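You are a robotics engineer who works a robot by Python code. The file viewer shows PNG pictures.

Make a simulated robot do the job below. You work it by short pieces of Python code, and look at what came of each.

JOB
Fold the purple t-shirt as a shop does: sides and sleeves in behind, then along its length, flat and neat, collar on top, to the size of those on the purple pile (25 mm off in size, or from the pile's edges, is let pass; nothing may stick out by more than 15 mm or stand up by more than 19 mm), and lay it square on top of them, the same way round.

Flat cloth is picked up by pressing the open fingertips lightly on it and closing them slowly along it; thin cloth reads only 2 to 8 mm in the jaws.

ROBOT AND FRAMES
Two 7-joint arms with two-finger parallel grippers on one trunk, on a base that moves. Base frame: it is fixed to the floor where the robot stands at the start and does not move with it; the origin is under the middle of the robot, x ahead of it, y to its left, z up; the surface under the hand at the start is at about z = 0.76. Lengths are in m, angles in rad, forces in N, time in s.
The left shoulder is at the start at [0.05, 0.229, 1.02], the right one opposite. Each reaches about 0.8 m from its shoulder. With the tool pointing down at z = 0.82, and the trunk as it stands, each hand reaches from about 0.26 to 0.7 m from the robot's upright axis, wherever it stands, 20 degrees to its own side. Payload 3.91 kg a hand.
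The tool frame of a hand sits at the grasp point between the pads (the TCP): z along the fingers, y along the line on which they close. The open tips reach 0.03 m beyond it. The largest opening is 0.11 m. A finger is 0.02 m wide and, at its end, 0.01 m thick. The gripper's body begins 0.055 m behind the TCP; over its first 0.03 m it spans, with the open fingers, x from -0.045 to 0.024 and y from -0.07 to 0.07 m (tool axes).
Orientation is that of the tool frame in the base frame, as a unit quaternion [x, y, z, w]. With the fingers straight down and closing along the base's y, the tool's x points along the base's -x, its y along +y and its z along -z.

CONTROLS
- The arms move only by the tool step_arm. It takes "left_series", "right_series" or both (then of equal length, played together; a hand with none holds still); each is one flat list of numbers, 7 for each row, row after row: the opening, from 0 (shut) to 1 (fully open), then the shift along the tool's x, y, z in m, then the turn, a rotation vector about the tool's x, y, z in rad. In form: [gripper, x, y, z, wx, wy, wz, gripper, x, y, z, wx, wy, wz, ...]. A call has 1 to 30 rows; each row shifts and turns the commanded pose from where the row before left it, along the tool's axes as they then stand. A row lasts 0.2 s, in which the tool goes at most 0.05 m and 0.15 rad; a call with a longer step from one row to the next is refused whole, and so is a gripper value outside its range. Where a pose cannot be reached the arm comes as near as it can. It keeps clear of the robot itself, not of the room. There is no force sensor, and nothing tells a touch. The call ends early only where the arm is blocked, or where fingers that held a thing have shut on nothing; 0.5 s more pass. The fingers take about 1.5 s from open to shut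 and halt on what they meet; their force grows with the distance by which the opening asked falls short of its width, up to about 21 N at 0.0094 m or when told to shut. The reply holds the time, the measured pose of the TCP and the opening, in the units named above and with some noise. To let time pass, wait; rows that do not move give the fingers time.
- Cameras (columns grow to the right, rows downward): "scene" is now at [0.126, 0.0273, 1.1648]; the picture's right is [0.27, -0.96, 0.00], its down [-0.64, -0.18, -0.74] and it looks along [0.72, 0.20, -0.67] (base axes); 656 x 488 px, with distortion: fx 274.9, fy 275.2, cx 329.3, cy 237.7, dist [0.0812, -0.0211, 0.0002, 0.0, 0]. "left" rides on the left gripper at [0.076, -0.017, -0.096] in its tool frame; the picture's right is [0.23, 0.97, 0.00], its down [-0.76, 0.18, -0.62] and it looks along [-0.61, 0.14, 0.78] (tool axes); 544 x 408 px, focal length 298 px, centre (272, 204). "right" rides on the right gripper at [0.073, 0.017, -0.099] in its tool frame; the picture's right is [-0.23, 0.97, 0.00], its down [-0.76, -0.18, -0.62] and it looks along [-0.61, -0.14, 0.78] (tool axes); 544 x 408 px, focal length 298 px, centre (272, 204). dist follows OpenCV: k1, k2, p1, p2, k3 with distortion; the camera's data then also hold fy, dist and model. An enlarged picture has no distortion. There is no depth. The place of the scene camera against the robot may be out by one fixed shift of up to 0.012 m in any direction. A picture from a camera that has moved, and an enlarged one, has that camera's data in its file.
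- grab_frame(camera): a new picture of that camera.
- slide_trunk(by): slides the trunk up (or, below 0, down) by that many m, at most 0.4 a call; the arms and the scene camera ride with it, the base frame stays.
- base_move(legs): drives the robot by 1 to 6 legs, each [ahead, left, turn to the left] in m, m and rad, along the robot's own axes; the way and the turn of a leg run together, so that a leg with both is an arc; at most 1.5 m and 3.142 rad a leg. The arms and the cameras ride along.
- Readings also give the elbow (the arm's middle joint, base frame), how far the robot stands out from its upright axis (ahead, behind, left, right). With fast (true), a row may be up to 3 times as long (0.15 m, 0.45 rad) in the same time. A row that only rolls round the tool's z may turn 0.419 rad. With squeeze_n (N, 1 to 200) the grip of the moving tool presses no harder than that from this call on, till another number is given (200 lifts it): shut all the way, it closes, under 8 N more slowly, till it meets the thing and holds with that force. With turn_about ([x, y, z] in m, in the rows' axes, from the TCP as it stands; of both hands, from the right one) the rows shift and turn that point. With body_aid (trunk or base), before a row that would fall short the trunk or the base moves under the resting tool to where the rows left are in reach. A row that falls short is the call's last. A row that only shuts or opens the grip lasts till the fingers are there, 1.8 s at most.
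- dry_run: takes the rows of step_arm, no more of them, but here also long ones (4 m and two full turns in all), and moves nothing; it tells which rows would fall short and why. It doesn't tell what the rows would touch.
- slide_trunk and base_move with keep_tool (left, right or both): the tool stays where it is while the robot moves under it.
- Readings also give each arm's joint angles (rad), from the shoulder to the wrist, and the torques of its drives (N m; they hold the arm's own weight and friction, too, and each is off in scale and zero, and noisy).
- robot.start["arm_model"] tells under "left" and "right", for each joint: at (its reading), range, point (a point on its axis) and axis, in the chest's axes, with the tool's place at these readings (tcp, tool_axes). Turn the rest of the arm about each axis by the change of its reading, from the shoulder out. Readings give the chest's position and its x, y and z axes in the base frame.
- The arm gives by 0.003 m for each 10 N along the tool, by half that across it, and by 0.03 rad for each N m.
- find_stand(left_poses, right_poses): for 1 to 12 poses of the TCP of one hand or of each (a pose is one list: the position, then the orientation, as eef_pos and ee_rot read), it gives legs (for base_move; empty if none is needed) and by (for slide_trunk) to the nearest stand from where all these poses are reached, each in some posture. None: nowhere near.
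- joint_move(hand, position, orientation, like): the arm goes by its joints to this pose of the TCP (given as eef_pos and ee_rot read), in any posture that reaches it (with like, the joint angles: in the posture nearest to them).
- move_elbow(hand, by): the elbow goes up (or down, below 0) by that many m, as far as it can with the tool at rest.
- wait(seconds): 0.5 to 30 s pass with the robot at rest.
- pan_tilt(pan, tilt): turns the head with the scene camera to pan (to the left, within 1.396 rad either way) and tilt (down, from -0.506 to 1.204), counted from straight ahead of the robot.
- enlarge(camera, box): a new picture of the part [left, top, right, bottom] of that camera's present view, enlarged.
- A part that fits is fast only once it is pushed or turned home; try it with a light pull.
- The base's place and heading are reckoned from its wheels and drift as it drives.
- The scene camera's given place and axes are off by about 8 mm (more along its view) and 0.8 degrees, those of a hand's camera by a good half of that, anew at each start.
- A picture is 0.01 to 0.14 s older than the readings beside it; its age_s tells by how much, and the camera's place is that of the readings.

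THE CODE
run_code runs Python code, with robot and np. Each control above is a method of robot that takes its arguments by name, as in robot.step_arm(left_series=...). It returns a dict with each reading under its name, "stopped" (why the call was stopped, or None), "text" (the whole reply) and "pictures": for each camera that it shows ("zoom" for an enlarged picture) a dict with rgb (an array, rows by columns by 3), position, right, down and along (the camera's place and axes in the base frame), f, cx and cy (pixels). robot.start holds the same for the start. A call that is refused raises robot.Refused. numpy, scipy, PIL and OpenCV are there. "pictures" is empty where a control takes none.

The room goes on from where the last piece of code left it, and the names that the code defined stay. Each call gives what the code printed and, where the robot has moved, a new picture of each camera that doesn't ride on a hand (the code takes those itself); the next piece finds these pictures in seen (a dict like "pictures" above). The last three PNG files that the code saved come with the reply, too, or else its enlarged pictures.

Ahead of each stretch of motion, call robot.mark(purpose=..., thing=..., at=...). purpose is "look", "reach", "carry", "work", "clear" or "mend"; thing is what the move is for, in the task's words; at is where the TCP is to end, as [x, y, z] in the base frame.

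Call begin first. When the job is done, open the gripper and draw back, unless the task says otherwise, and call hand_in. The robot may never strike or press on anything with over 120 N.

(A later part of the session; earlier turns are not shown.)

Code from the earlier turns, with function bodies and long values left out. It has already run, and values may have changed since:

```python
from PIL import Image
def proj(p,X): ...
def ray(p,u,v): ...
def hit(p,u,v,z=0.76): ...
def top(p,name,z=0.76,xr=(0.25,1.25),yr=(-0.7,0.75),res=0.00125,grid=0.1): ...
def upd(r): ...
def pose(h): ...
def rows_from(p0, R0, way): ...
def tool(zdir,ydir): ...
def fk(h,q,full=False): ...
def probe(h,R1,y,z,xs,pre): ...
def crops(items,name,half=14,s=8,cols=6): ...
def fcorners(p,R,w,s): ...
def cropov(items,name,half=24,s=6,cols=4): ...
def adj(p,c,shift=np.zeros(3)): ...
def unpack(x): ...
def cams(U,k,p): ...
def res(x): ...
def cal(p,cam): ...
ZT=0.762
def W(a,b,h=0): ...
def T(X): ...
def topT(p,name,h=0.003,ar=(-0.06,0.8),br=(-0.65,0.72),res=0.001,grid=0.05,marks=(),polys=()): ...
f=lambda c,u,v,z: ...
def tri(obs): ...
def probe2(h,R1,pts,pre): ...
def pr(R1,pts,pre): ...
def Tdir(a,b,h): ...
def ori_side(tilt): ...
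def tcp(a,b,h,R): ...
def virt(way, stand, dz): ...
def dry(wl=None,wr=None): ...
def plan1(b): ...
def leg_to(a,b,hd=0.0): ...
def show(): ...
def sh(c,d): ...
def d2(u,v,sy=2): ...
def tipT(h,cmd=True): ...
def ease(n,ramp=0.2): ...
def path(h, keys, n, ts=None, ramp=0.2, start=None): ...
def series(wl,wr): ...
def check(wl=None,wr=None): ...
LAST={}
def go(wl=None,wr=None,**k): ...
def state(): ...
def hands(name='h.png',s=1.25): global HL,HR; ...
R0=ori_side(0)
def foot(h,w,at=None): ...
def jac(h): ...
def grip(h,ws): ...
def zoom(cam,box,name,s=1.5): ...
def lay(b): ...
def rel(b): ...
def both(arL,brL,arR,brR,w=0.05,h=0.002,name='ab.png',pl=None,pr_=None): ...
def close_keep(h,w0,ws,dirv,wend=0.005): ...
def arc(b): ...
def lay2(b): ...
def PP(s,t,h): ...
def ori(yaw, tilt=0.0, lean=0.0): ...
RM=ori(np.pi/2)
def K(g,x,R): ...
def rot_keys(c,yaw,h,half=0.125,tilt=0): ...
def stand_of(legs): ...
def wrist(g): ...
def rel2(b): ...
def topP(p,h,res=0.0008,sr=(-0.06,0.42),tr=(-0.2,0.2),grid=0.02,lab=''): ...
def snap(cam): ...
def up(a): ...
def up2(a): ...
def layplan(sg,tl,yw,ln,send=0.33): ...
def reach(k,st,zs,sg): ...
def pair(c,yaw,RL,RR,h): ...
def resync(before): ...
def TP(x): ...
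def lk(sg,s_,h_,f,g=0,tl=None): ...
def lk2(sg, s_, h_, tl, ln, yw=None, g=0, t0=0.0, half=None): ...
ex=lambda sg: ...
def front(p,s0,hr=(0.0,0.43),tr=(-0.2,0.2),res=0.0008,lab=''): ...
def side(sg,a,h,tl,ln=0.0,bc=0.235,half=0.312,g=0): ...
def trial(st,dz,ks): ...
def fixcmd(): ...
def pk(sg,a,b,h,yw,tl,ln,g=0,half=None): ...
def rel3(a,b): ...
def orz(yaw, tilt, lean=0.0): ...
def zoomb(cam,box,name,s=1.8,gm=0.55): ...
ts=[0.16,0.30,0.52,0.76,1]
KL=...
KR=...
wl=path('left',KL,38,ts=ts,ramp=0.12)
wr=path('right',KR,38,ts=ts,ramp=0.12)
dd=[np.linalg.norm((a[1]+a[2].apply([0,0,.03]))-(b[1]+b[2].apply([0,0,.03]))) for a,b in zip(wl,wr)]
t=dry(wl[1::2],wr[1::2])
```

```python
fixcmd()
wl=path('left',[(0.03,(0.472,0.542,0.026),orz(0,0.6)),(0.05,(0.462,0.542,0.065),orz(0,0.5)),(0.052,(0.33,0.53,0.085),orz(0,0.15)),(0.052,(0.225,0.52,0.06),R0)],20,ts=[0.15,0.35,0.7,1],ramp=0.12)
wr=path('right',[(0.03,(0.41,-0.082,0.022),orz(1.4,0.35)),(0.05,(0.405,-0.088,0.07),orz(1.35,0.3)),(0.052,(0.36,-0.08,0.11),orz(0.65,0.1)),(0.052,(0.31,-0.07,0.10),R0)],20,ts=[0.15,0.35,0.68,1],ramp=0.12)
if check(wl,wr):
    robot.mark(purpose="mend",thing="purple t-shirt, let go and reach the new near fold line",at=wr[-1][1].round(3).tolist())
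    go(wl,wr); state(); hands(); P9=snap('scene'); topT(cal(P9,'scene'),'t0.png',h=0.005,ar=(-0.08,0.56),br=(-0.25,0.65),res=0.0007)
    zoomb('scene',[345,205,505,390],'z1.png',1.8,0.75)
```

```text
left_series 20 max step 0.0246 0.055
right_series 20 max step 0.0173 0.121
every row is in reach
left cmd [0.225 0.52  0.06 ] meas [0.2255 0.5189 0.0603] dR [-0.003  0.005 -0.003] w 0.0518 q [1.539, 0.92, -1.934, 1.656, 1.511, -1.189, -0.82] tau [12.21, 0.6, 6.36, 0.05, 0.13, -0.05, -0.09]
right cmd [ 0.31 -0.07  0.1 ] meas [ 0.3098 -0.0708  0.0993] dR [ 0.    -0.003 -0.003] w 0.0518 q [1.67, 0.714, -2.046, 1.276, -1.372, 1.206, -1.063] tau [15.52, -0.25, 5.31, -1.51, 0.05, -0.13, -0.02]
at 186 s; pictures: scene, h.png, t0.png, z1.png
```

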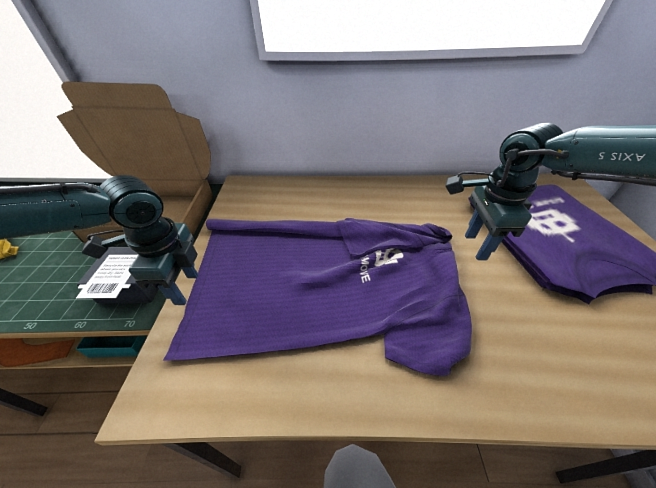

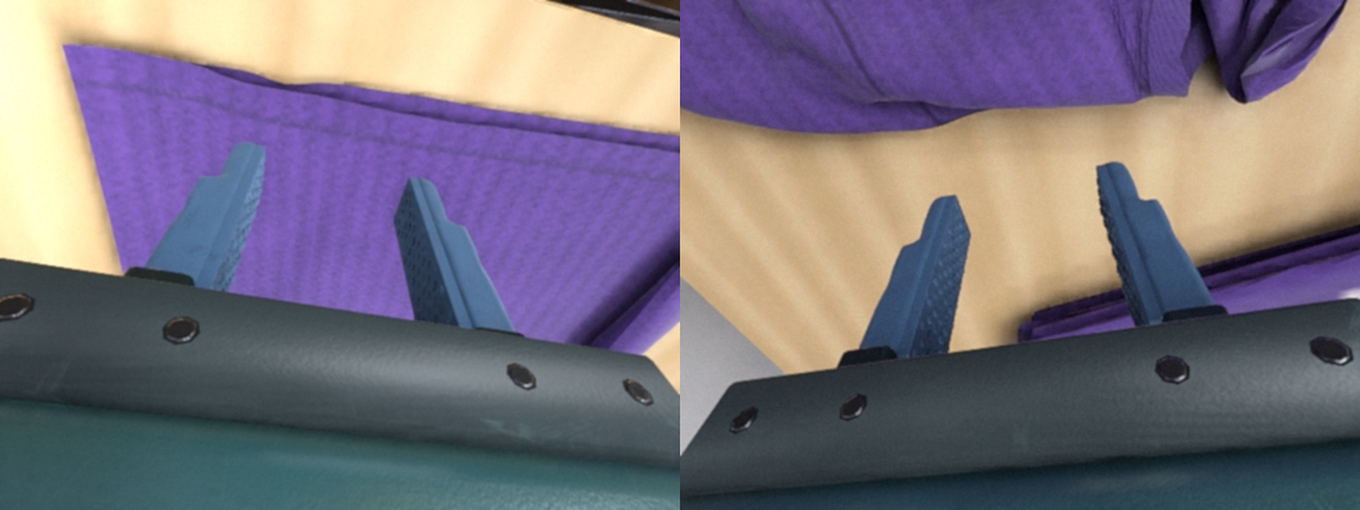

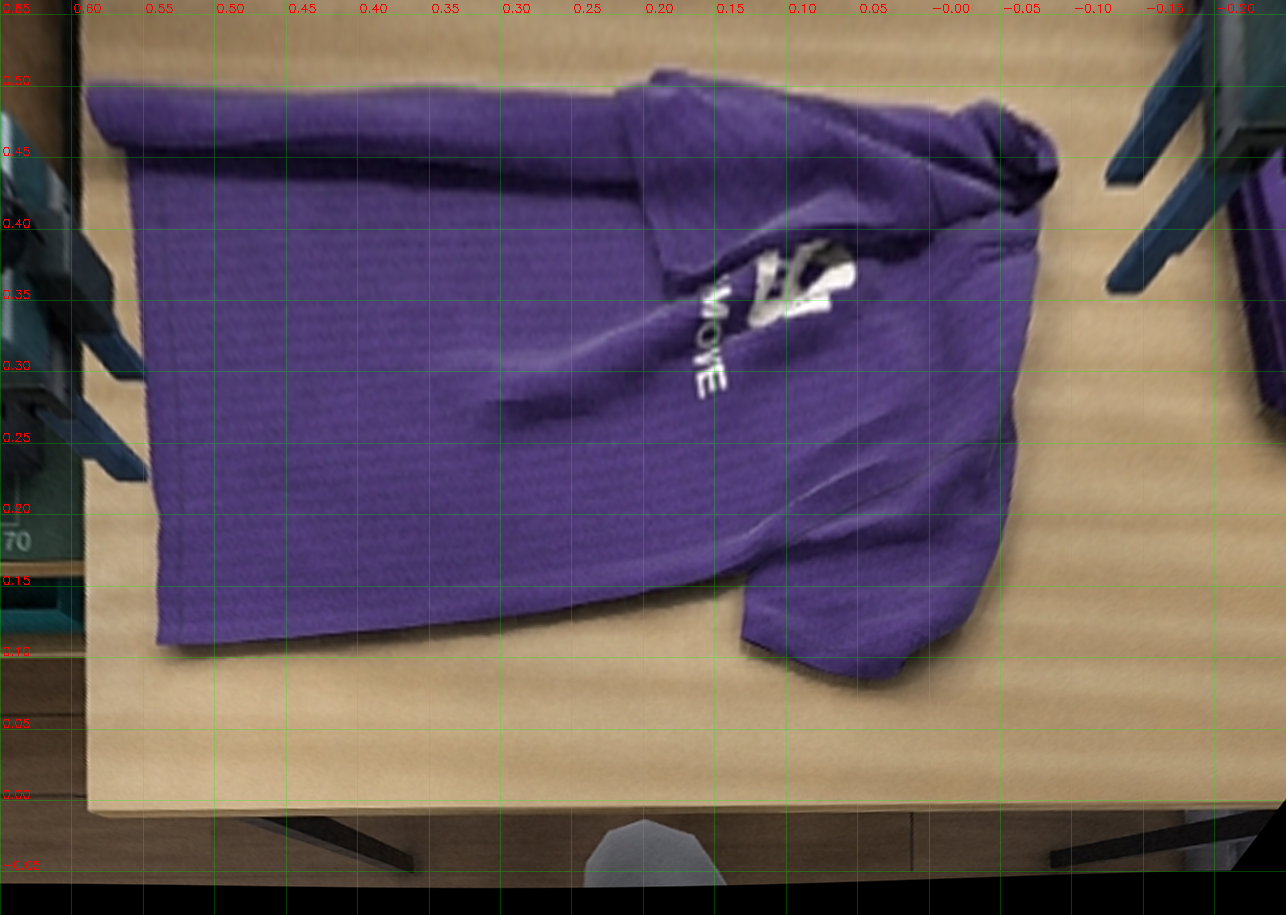

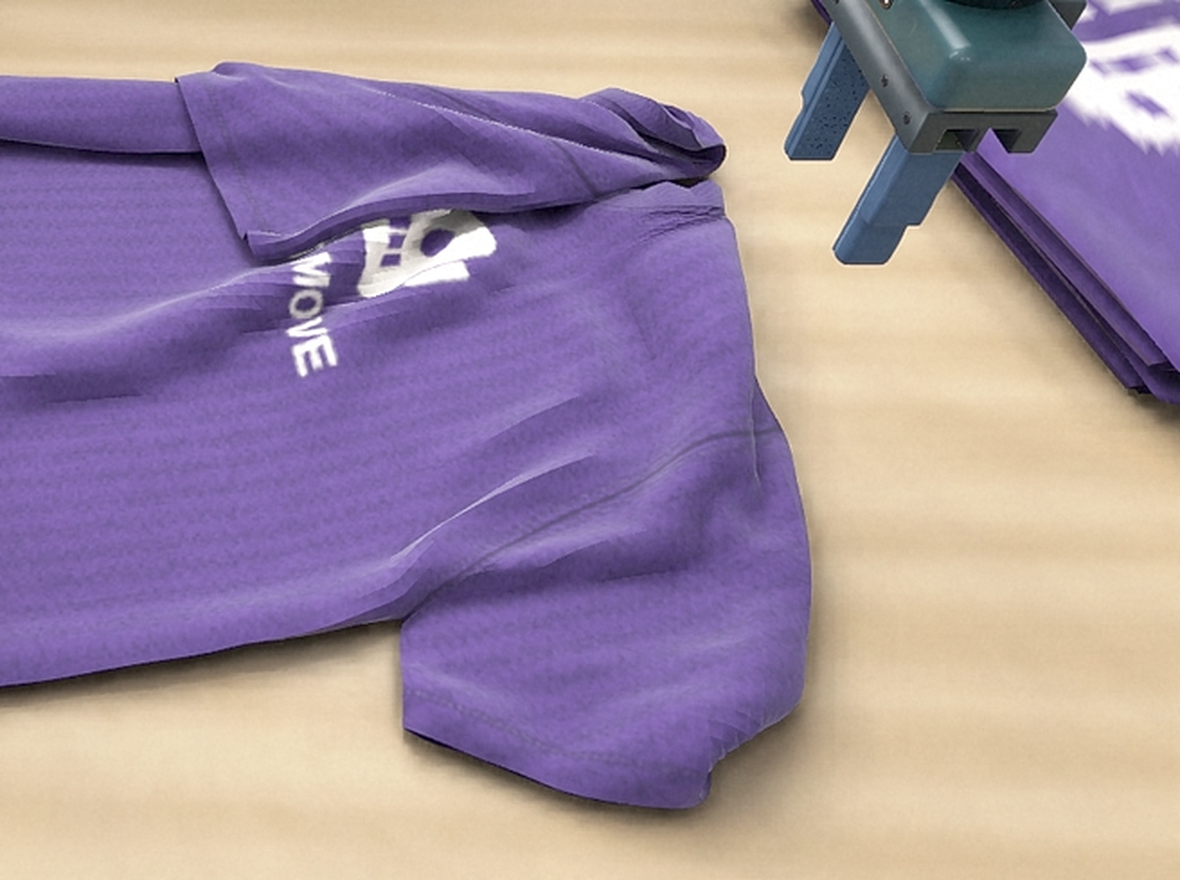

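```python
zr=zoomb('right',[0,0,300,130],'z1.png',2.2,0.7); zr2=zoomb('right',[250,0,544,130],'z2.png',2.2,0.7)
topT(cal(HR,'right'),'b.png',h=0.012,ar=(0.12,0.50),br=(-0.14,0.10),res=0.0004,grid=0.02)
```

```text
at 186 s; pictures: z1.png, z2.png, b.png
```

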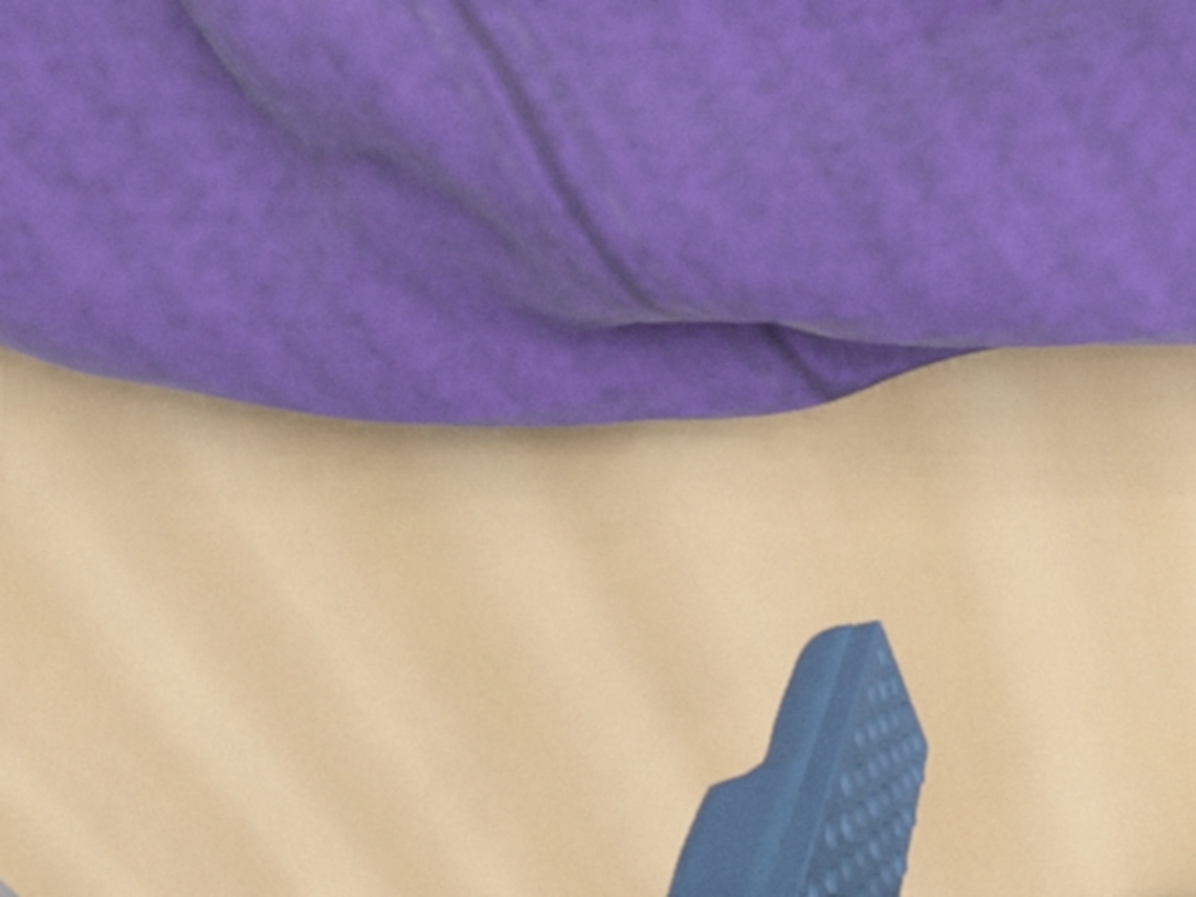

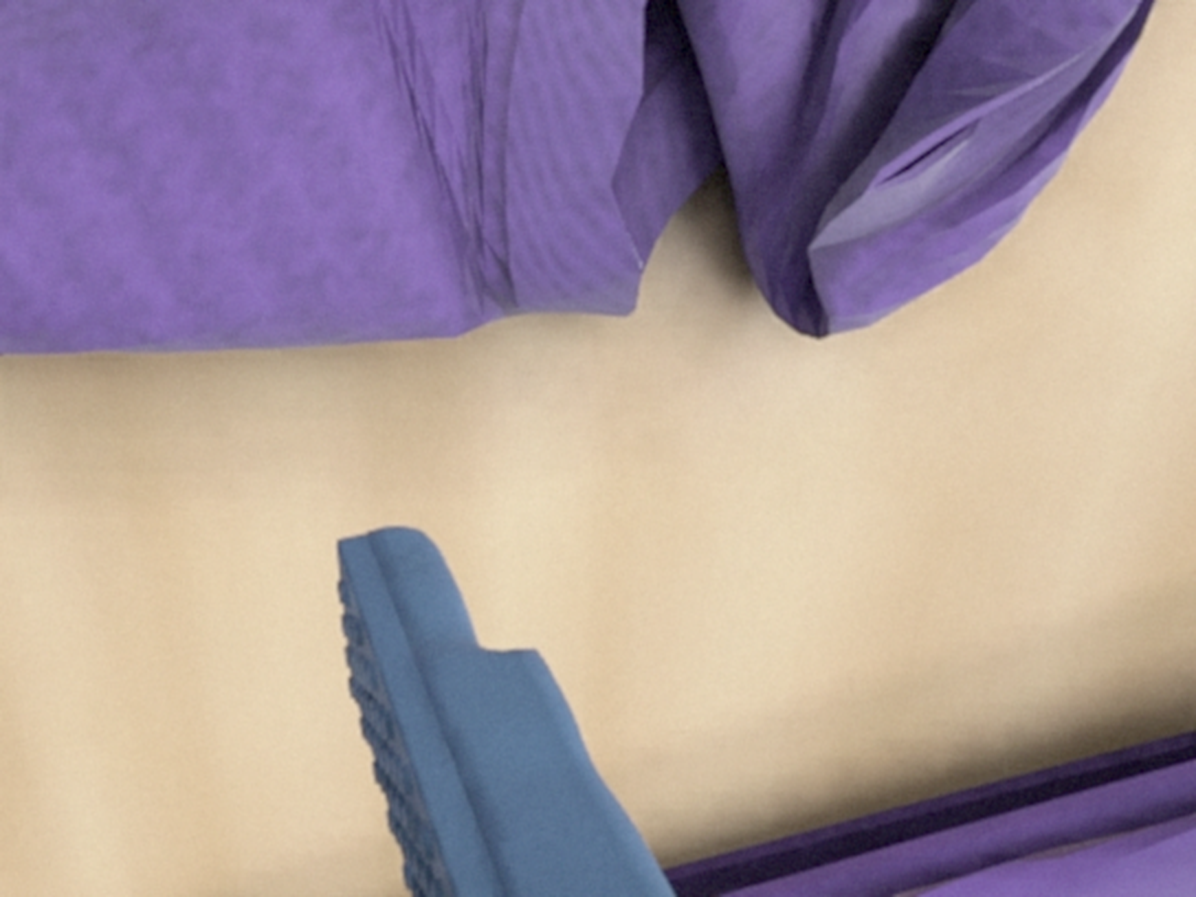

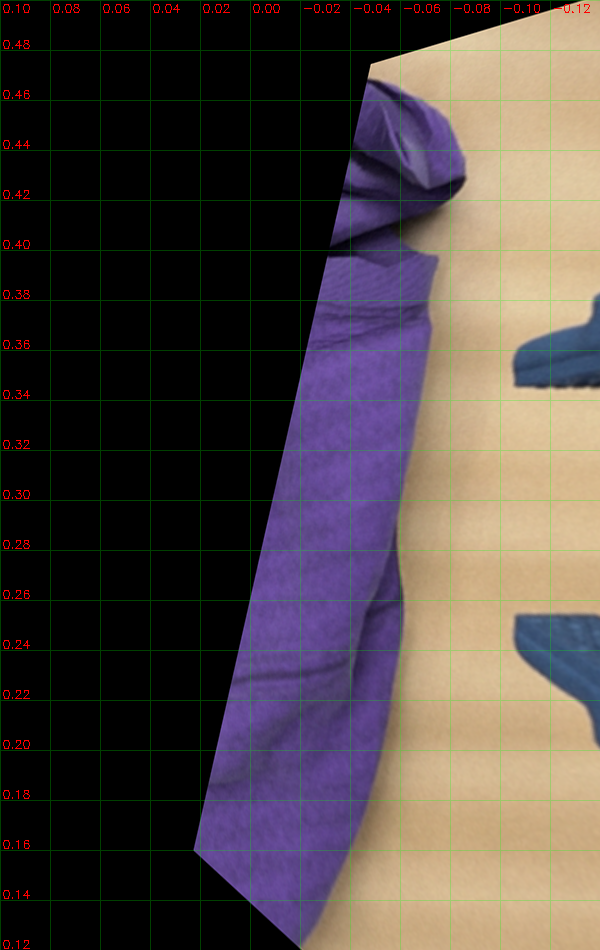

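```python
fixcmd()
wr=path('right',[(0.048,(0.33,0.015,0.06),ori(1.3)),(0.048,(0.335,0.03,0.02),RM),(0.048,(0.335,0.03,0.0005),RM)],17,ts=[0.62,0.84,1],ramp=0.12)
g,p,R=wr[-1]
wr+=[(float(w/0.11),p,R) for w in [0.048,0.043,0.038,0.033,0.028,0.023,0.018,0.013,0.007,0,0]]
if check(None,wr):
    robot.mark(purpose="mend",thing="purple t-shirt, free the tucked shoulder edge",at=p.round(3).tolist())
    go(None,wr); state(); hands()
```

```text
right_series 28 max step 0.0141 0.135
every row is in reach
left cmd [0.2254 0.5187 0.0603] meas [0.2251 0.519  0.0604] dR [-0.003  0.005 -0.003] w 0.0518 q [1.541, 0.92, -1.934, 1.658, 1.511, -1.19, -0.819] tau [12.28, 1.14, 6.27, 0.3, 0.08, -0.03, -0.04]
right cmd [0.335  0.03   0.0005] meas [0.3362 0.0302 0.0035] dR [ 0.003 -0.008  0.001] w 0.0047 q [1.408, 0.389, -1.955, 0.967, -1.443, 1.117, -2.559] tau [14.42, 1.0, 2.39, -0.64, 0.05, 0.01, 0.04]
at 194 s; pictures: scene, h.png
```

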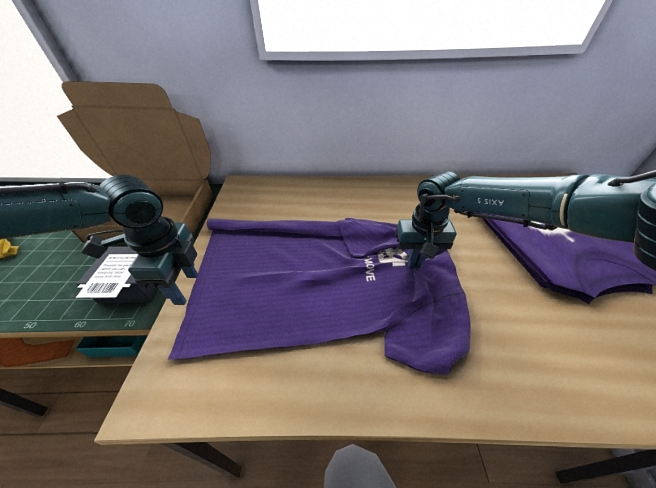

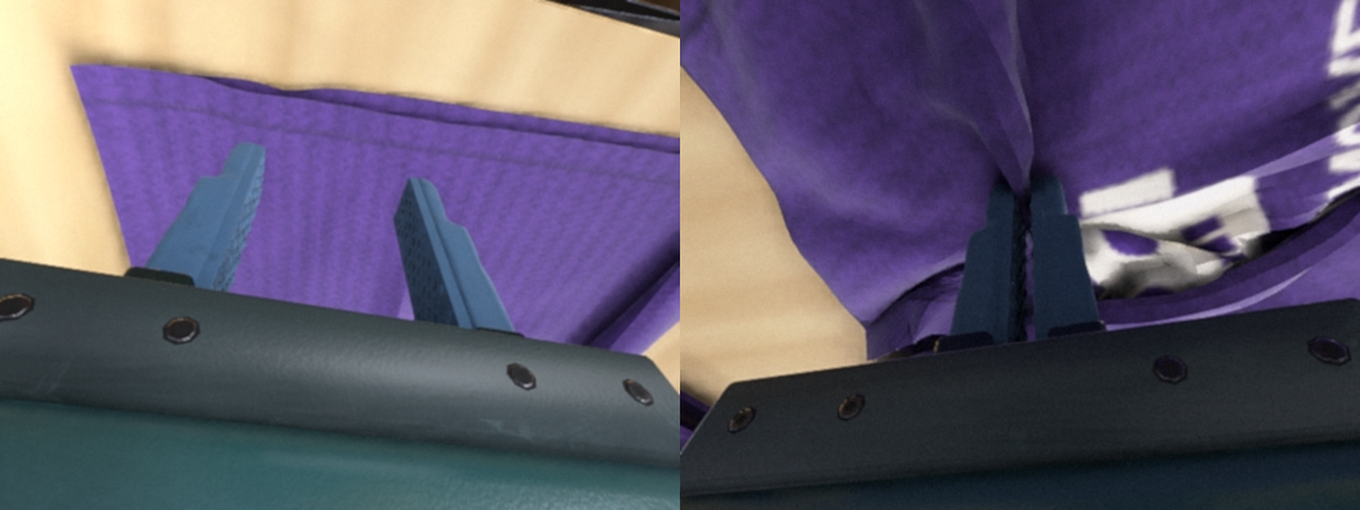

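```python
wr=path('right',[(0,(0.325,0.02,0.05),RM),(0,(0.29,0.01,0.155),RM)],10)
go(None,wr); state(); hands(); zoomb('scene',[345,150,545,390],'z1.png',1.8,0.7);
```

```text
left cmd [0.2254 0.5187 0.0603] meas [0.2255 0.519  0.0602] dR [-0.003  0.005 -0.003] w 0.0518 q [1.539, 0.92, -1.936, 1.655, 1.51, -1.187, -0.82] tau [12.38, 1.11, 6.28, 0.32, 0.07, -0.02, -0.02]
right cmd [0.29  0.01  0.155] meas [0.2899 0.0102 0.155 ] dR [ 0.002 -0.006  0.003] w 0.0047 q [1.758, 0.651, -1.965, 1.457, -1.389, 1.311, -2.382] tau [16.28, -0.16, 5.91, -1.67, 0.09, 0.1, 0.08]
at 197 s; pictures: scene, h.png, z1.png
```

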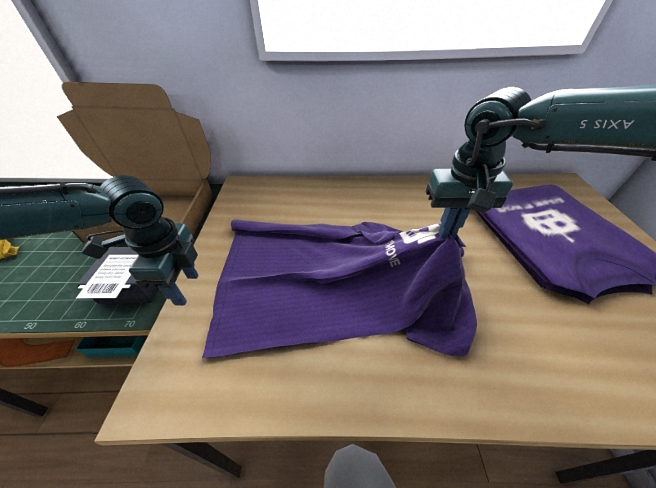

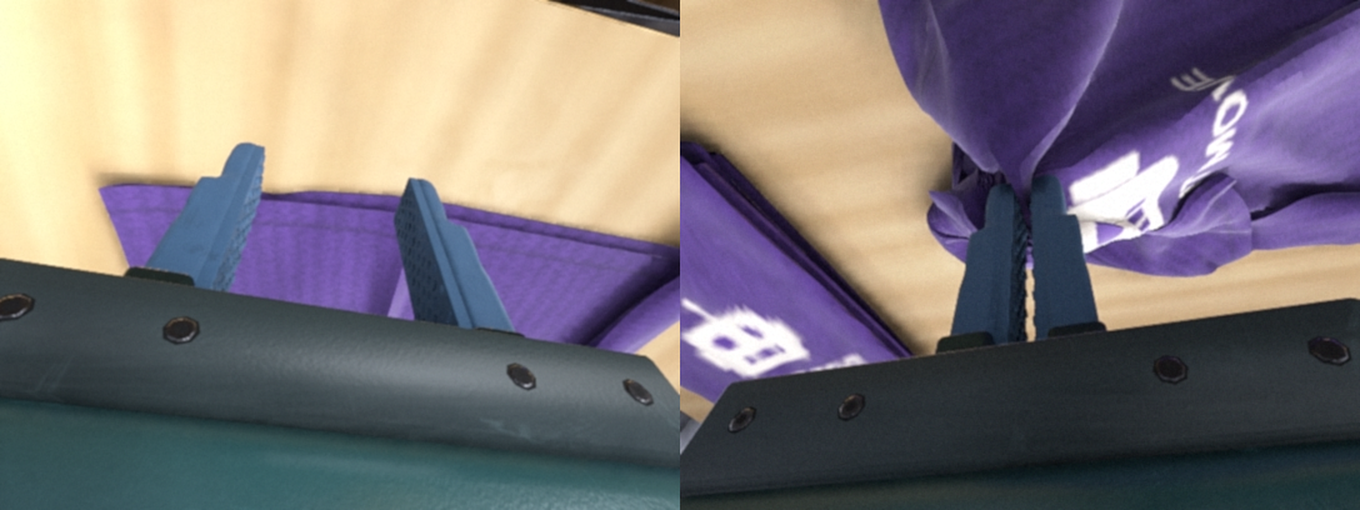

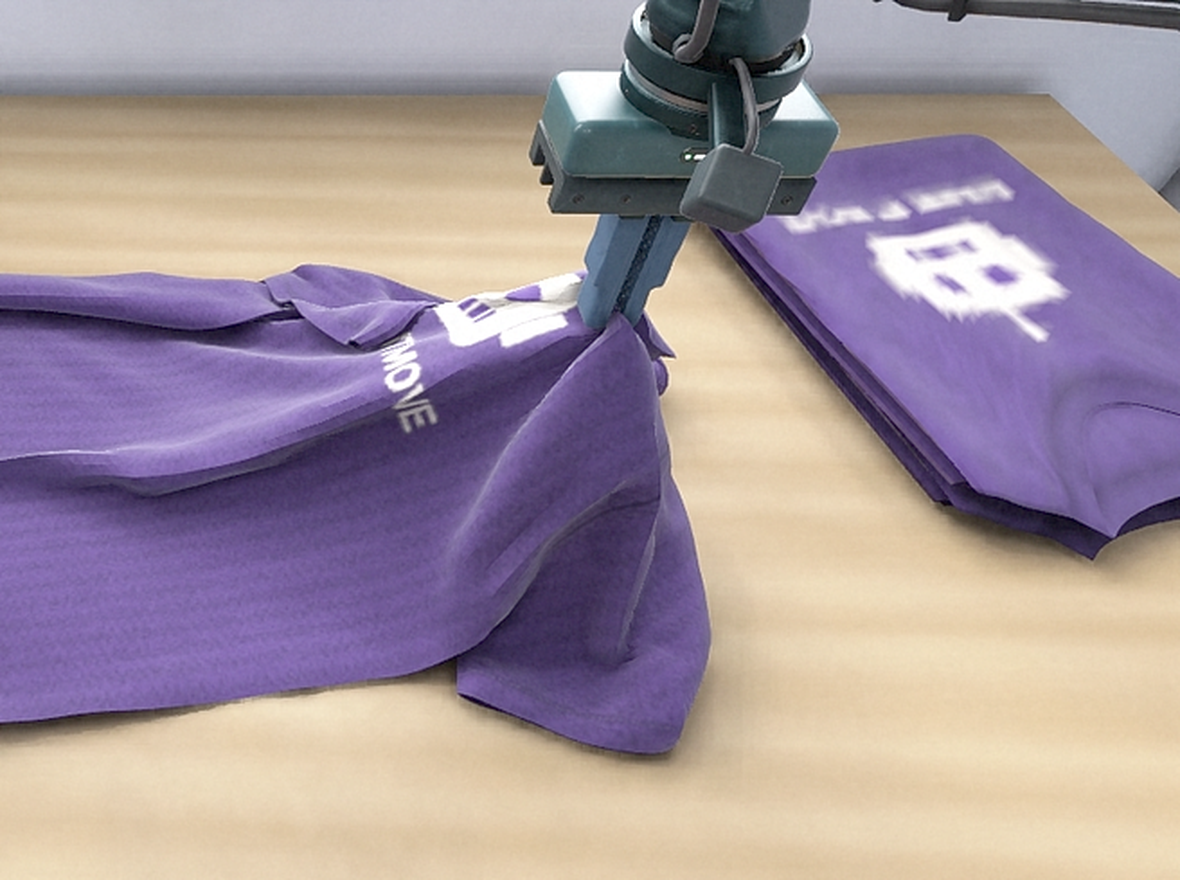

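```python
wr=path('right',[(0,(0.285,0.06,0.135),RM),(0,(0.28,0.13,0.075),RM),(0,(0.278,0.19,0.02),RM)],14)
go(None,wr); state(); hands(); zoomb('scene',[325,180,525,390],'z1.png',1.8,0.7);
```

```text
left cmd [0.2254 0.5187 0.0603] meas [0.2254 0.5189 0.0602] dR [-0.003  0.005 -0.003] w 0.0518 q [1.539, 0.92, -1.936, 1.655, 1.51, -1.187, -0.819] tau [12.15, 1.13, 6.3, 0.29, 0.1, -0.02, -0.04]
right cmd [0.278 0.19  0.02 ] meas [0.278  0.1893 0.0199] dR [ 0.004 -0.006  0.003] w 0.0047 q [1.454, 0.152, -1.976, 1.148, -1.51, 1.14, -2.128] tau [16.14, -0.74, 4.97, -0.68, 0.12, -0.29, 0.04]
at 201 s; pictures: scene, h.png, z1.png
```

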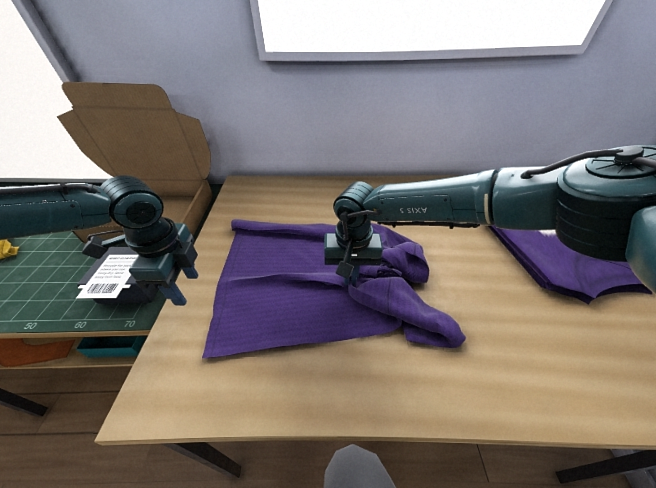

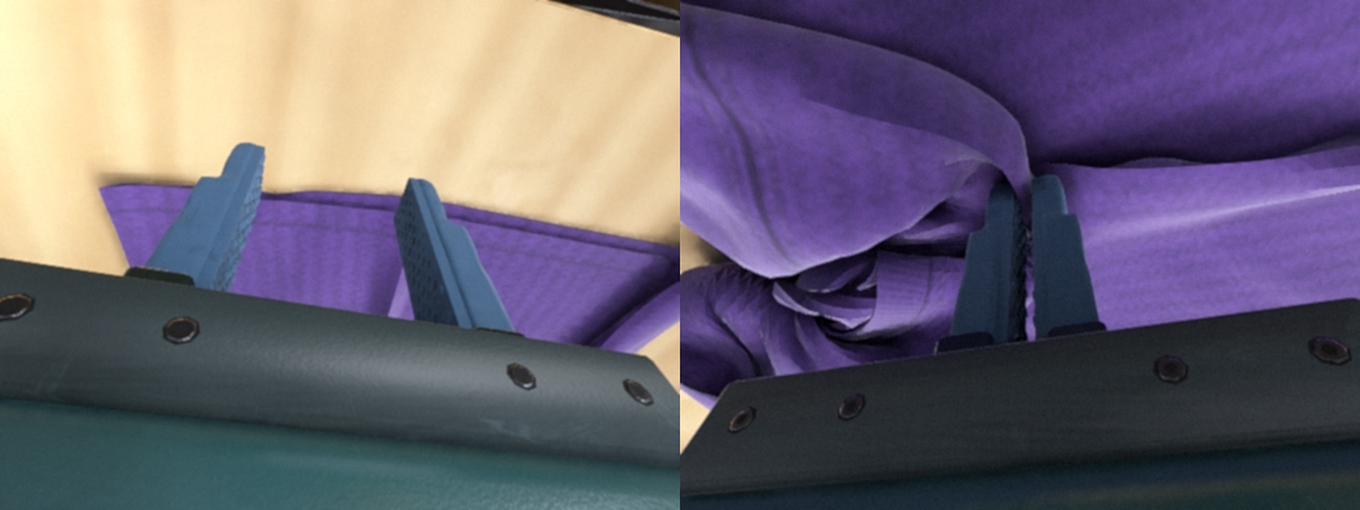

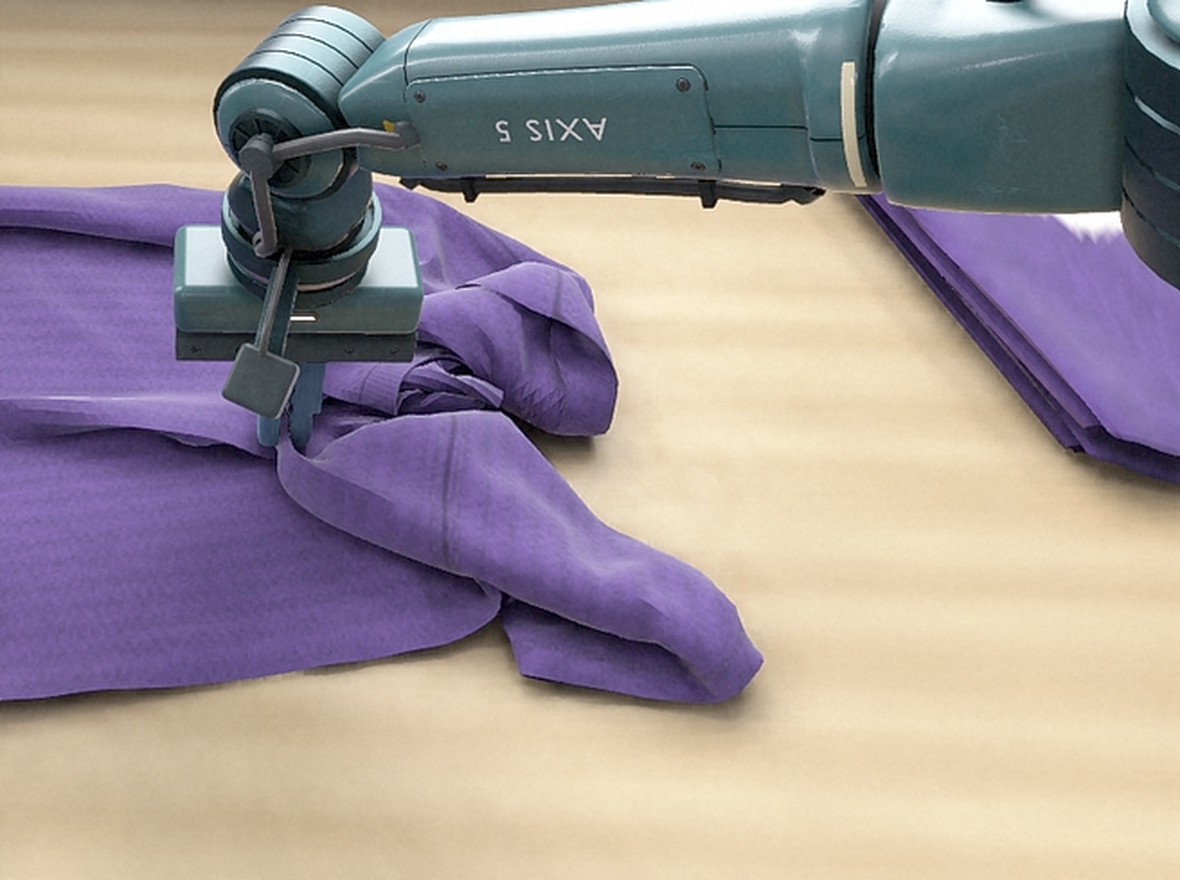

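```python
zoomb('right',[0,60,290,330],'z1.png',2.0,0.6); zs=zoomb('scene',[345,245,475,355],'z2.png',1.9,0.7)
```

```text
at 201 s; pictures: z1.png, z2.png
```

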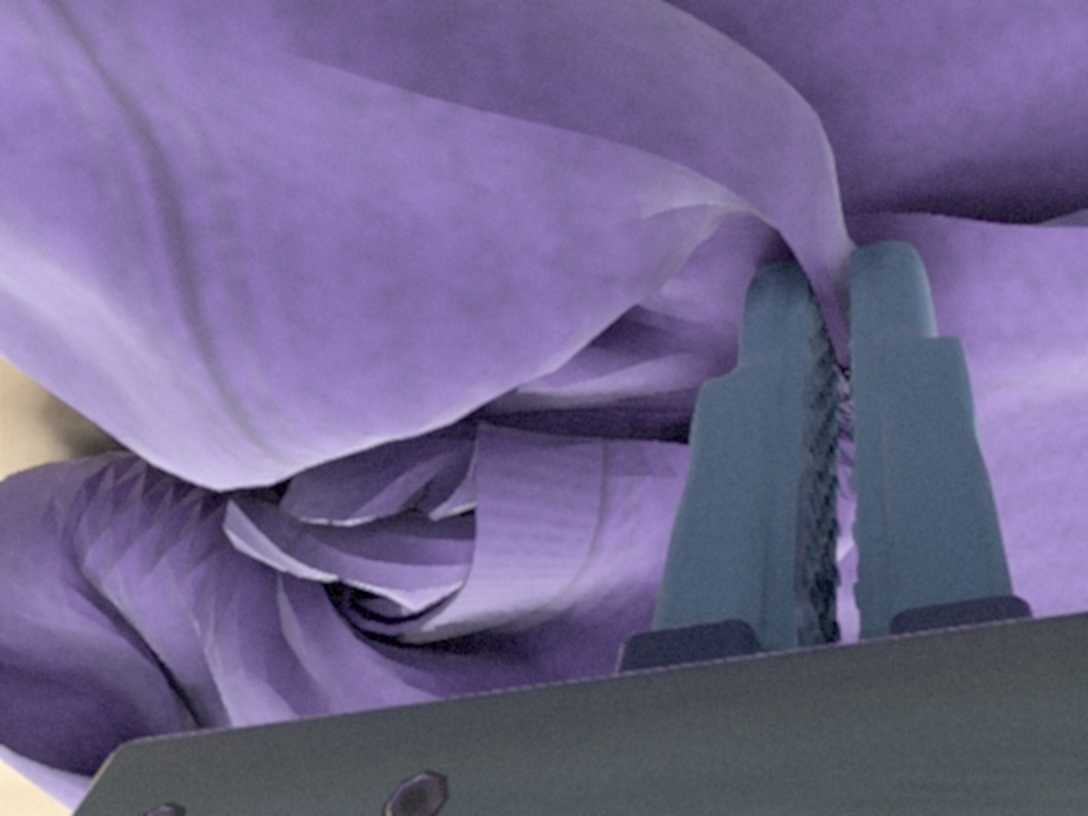

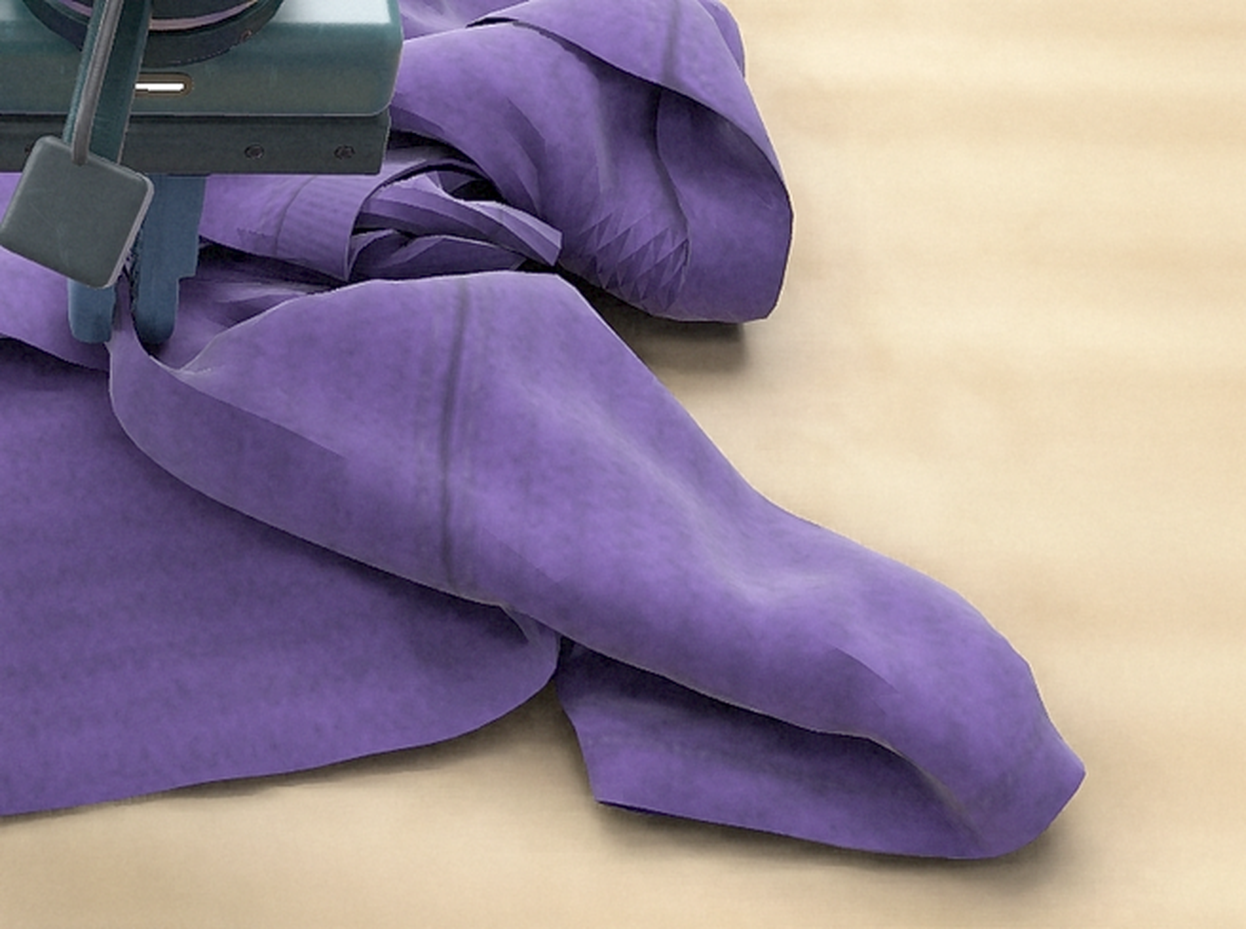

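```python
fixcmd()
cs=cal(zs,'scene'); f2=lambda u,v,h:T(hit(cs,u/1.9,v/1.9,ZT+h)).round(3)
print(f2(1085,775,0.015),f2(1000,855,0.005),f2(600,800,0.003),f2(462,280,0.04),f2(350,275,0.03))
RT=ori(0.8)
wr=path('right',[(0.03,(0.278,0.19,0.024),RM),(0.05,(0.272,0.18,0.075),ori(1.5)),(0.054,(0.19,0.06,0.095),ori(1.1)),(0.054,(0.15,0.0,0.065),RT)],18,ts=[0.15,0.38,0.75,1],ramp=0.12)
wl=path('left',[(0.052,(0.145,0.45,0.035),R0)],18)
if check(wl,wr):
    robot.mark(purpose="mend",thing="purple t-shirt, reach sleeve tip and hem corner",at=wr[-1][1].round(3).tolist())
    go(wl,wr); state(); hands(); both((0.06,0.28),(0.36,0.56),(0.06,0.28),(-0.1,0.14),w=0.053,h=0.006)
    P9=snap('scene'); topT(cal(P9,'scene'),'t0.png',h=0.005,ar=(-0.08,0.56),br=(-0.25,0.65),res=0.0008)
```

```text
[ 0.15  -0.026  0.015] [ 0.135 -0.005  0.005] [0.148 0.083 0.003] [0.27  0.103 0.04 ] [0.279 0.13  0.03 ]
left_series 18 max step 0.0071 0.0
right_series 18 max step 0.0302 0.073
every row is in reach
left cmd [0.145 0.45  0.035] meas [0.1453 0.4491 0.0347] dR [-0.002  0.001 -0.006] w 0.0518 q [1.468, 0.899, -1.967, 1.963, 1.309, -1.161, -0.438] tau [10.79, 1.21, 5.78, 1.17, 0.14, -0.04, -0.05]
right cmd [0.15  0.    0.065] meas [0.1505 0.0003 0.0646] dR [-0.001 -0.002 -0.004] w 0.0533 q [1.703, 0.881, -2.161, 1.998, -1.703, 1.094, -1.246] tau [11.83, -0.19, 4.74, 0.76, -0.03, -0.11, -0.02]
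at 205 s; pictures: scene, h.png, ab.png, t0.png
```

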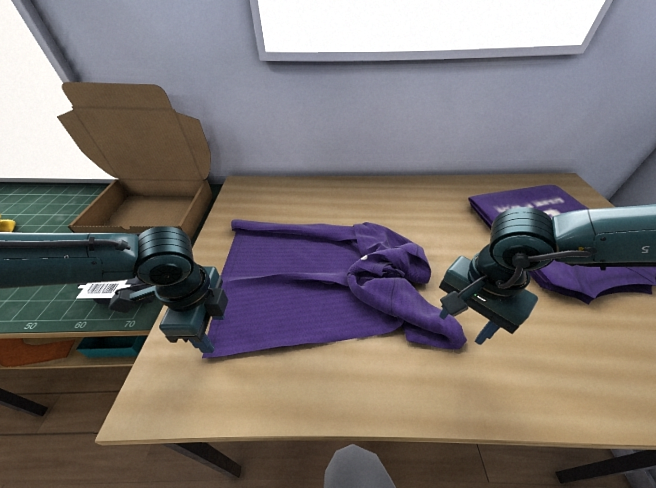

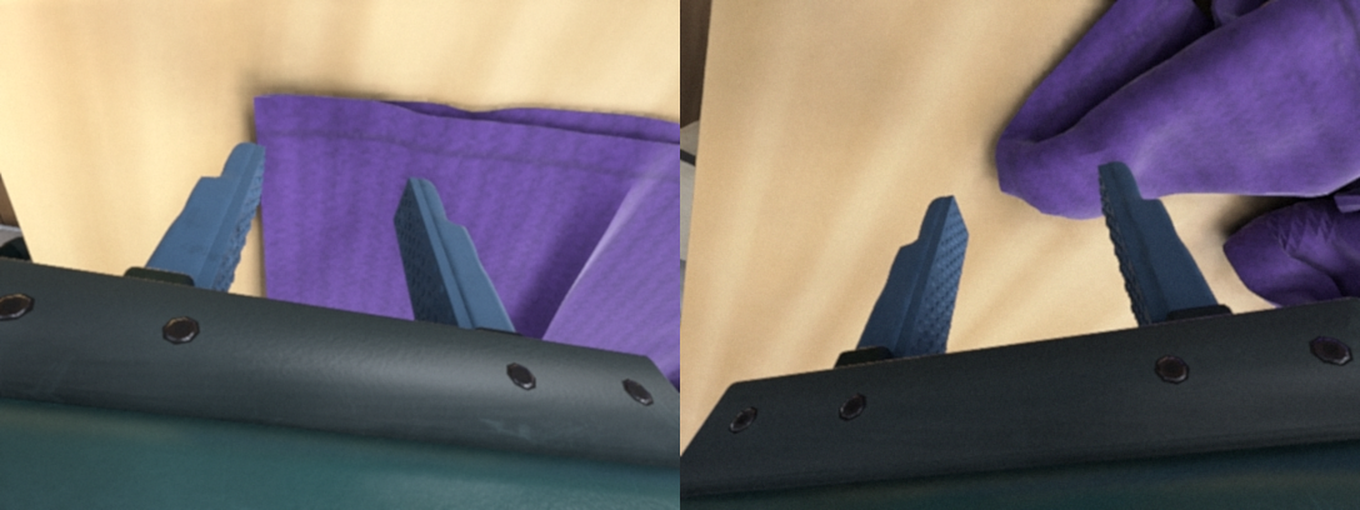

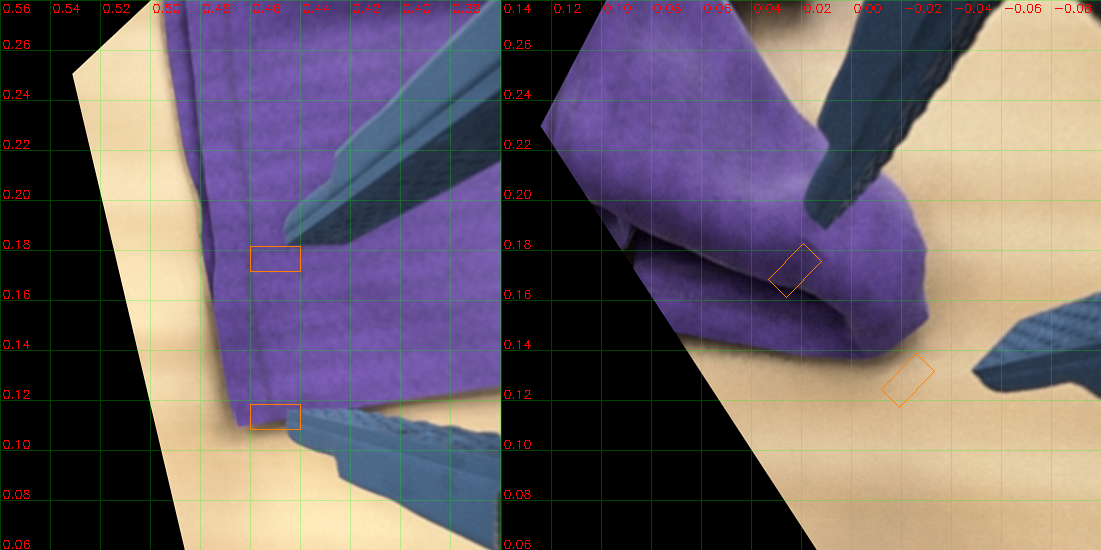

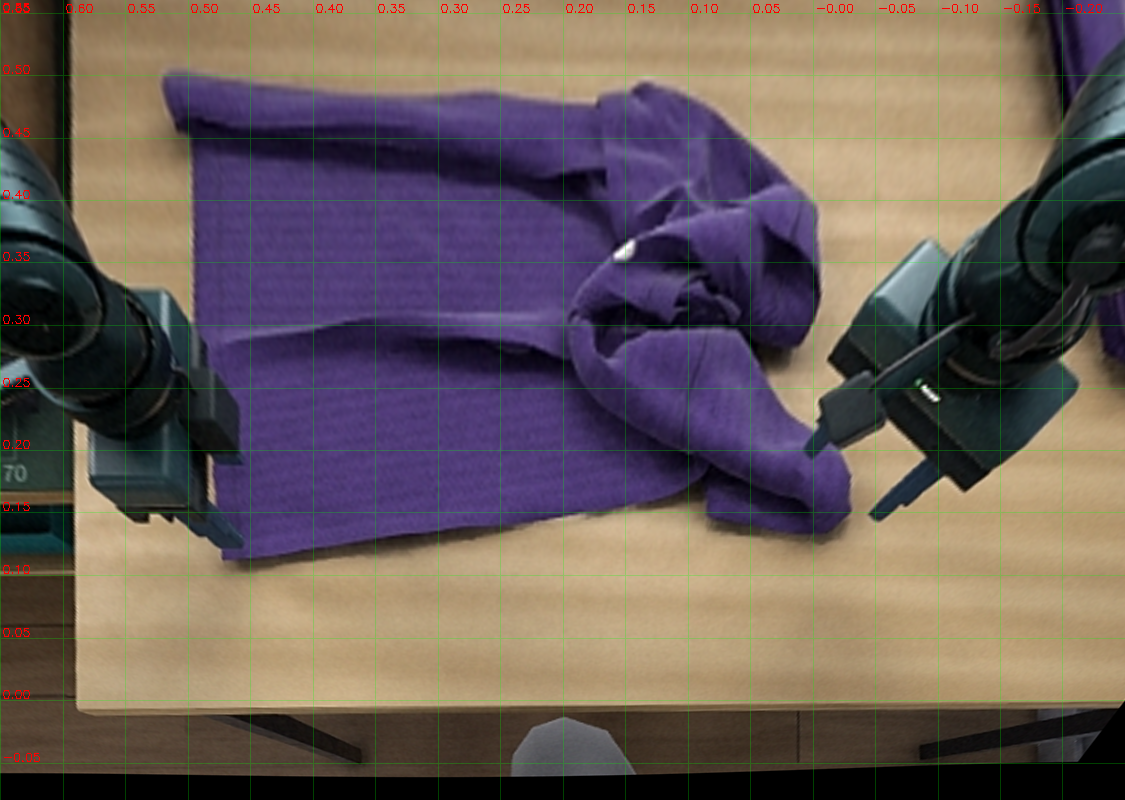

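```python
zoomb('right',[235,60,415,195],'z1.png',2.0,0.7); zs=zoomb('scene',[415,300,480,356],'z2.png',1.6,0.7)
```

```text
at 205 s; pictures: z1.png, z2.png
```

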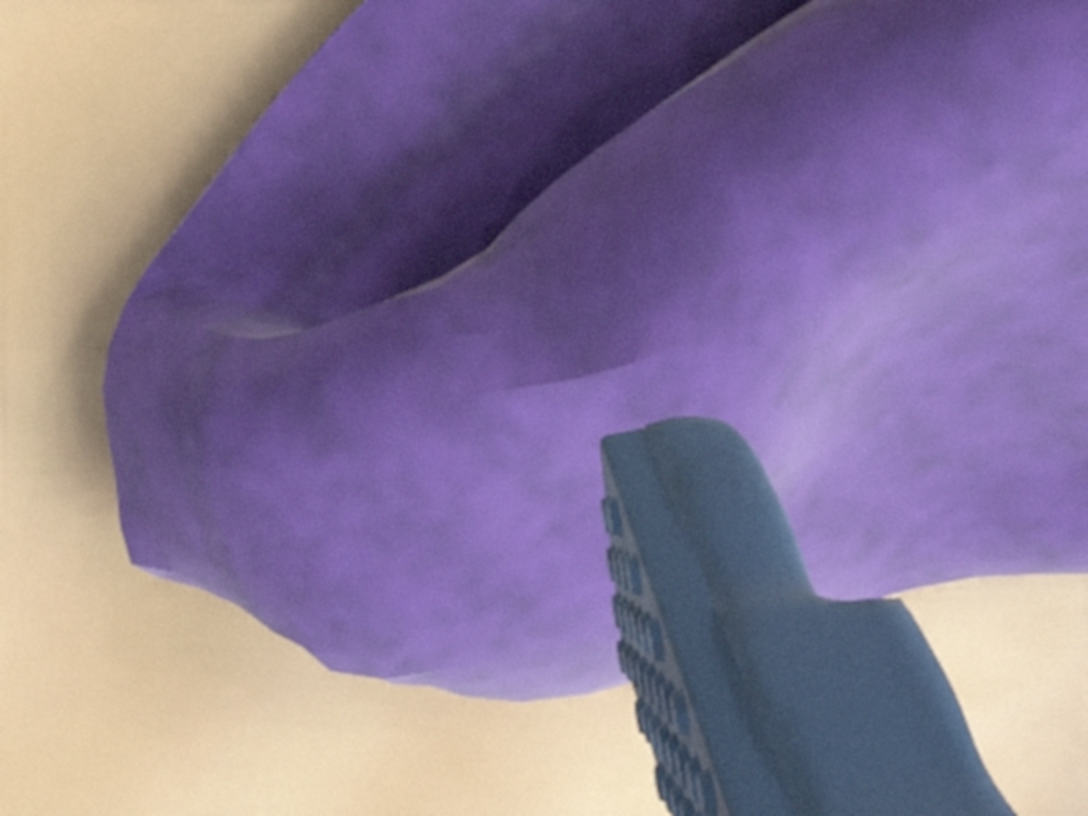

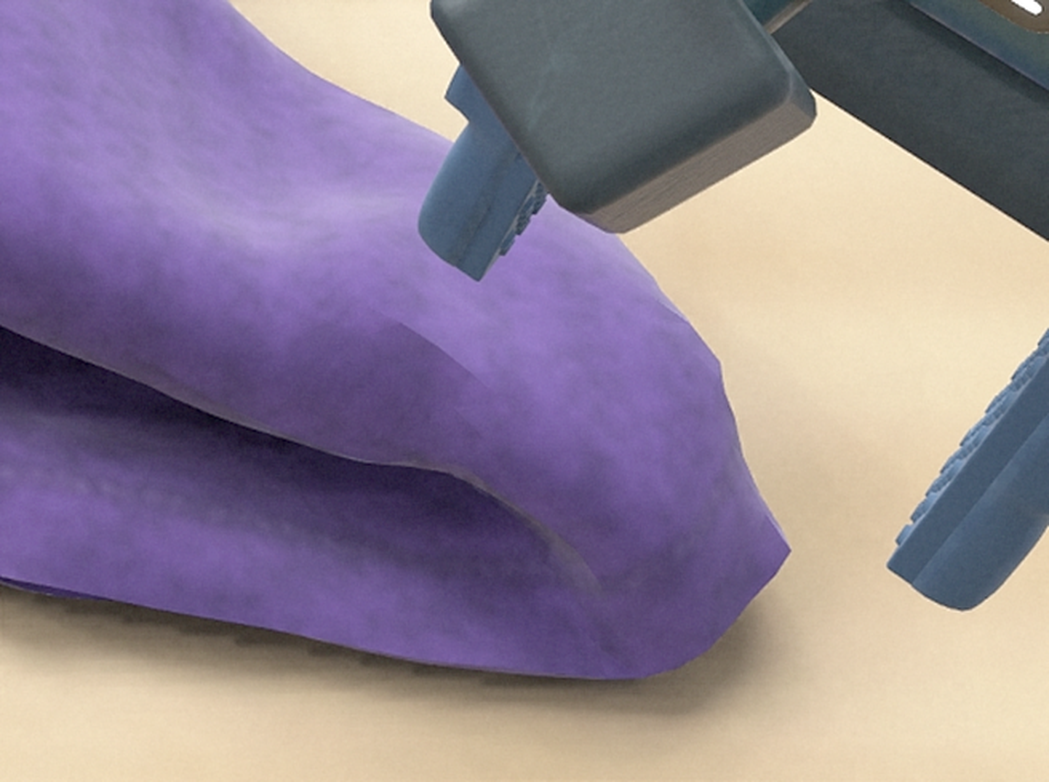

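```python
state()
```

```text
left cmd [0.145 0.45  0.035] meas [0.1453 0.4491 0.0347] dR [-0.002  0.001 -0.006] w 0.0518 q [1.468, 0.899, -1.967, 1.963, 1.309, -1.161, -0.438] tau [10.79, 1.21, 5.78, 1.17, 0.14, -0.04, -0.05]
right cmd [0.15  0.    0.065] meas [0.1505 0.0003 0.0646] dR [-0.001 -0.002 -0.004] w 0.0533 q [1.703, 0.881, -2.161, 1.998, -1.703, 1.094, -1.246] tau [11.83, -0.19, 4.74, 0.76, -0.03, -0.11, -0.02]
at 205 s; pictures: none, as the robot has not moved
```

```python
S=snap('scene'); Image.fromarray(S['rgb']).resize((1312,976),Image.LANCZOS).save('s.png')
topT(cal(S,'scene'),'t.png',h=0.005,ar=(-0.02,0.75),br=(-0.25,0.65),res=0.001)
hands()
```

```text
at 205 s; pictures: s.png, t.png, h.png
```

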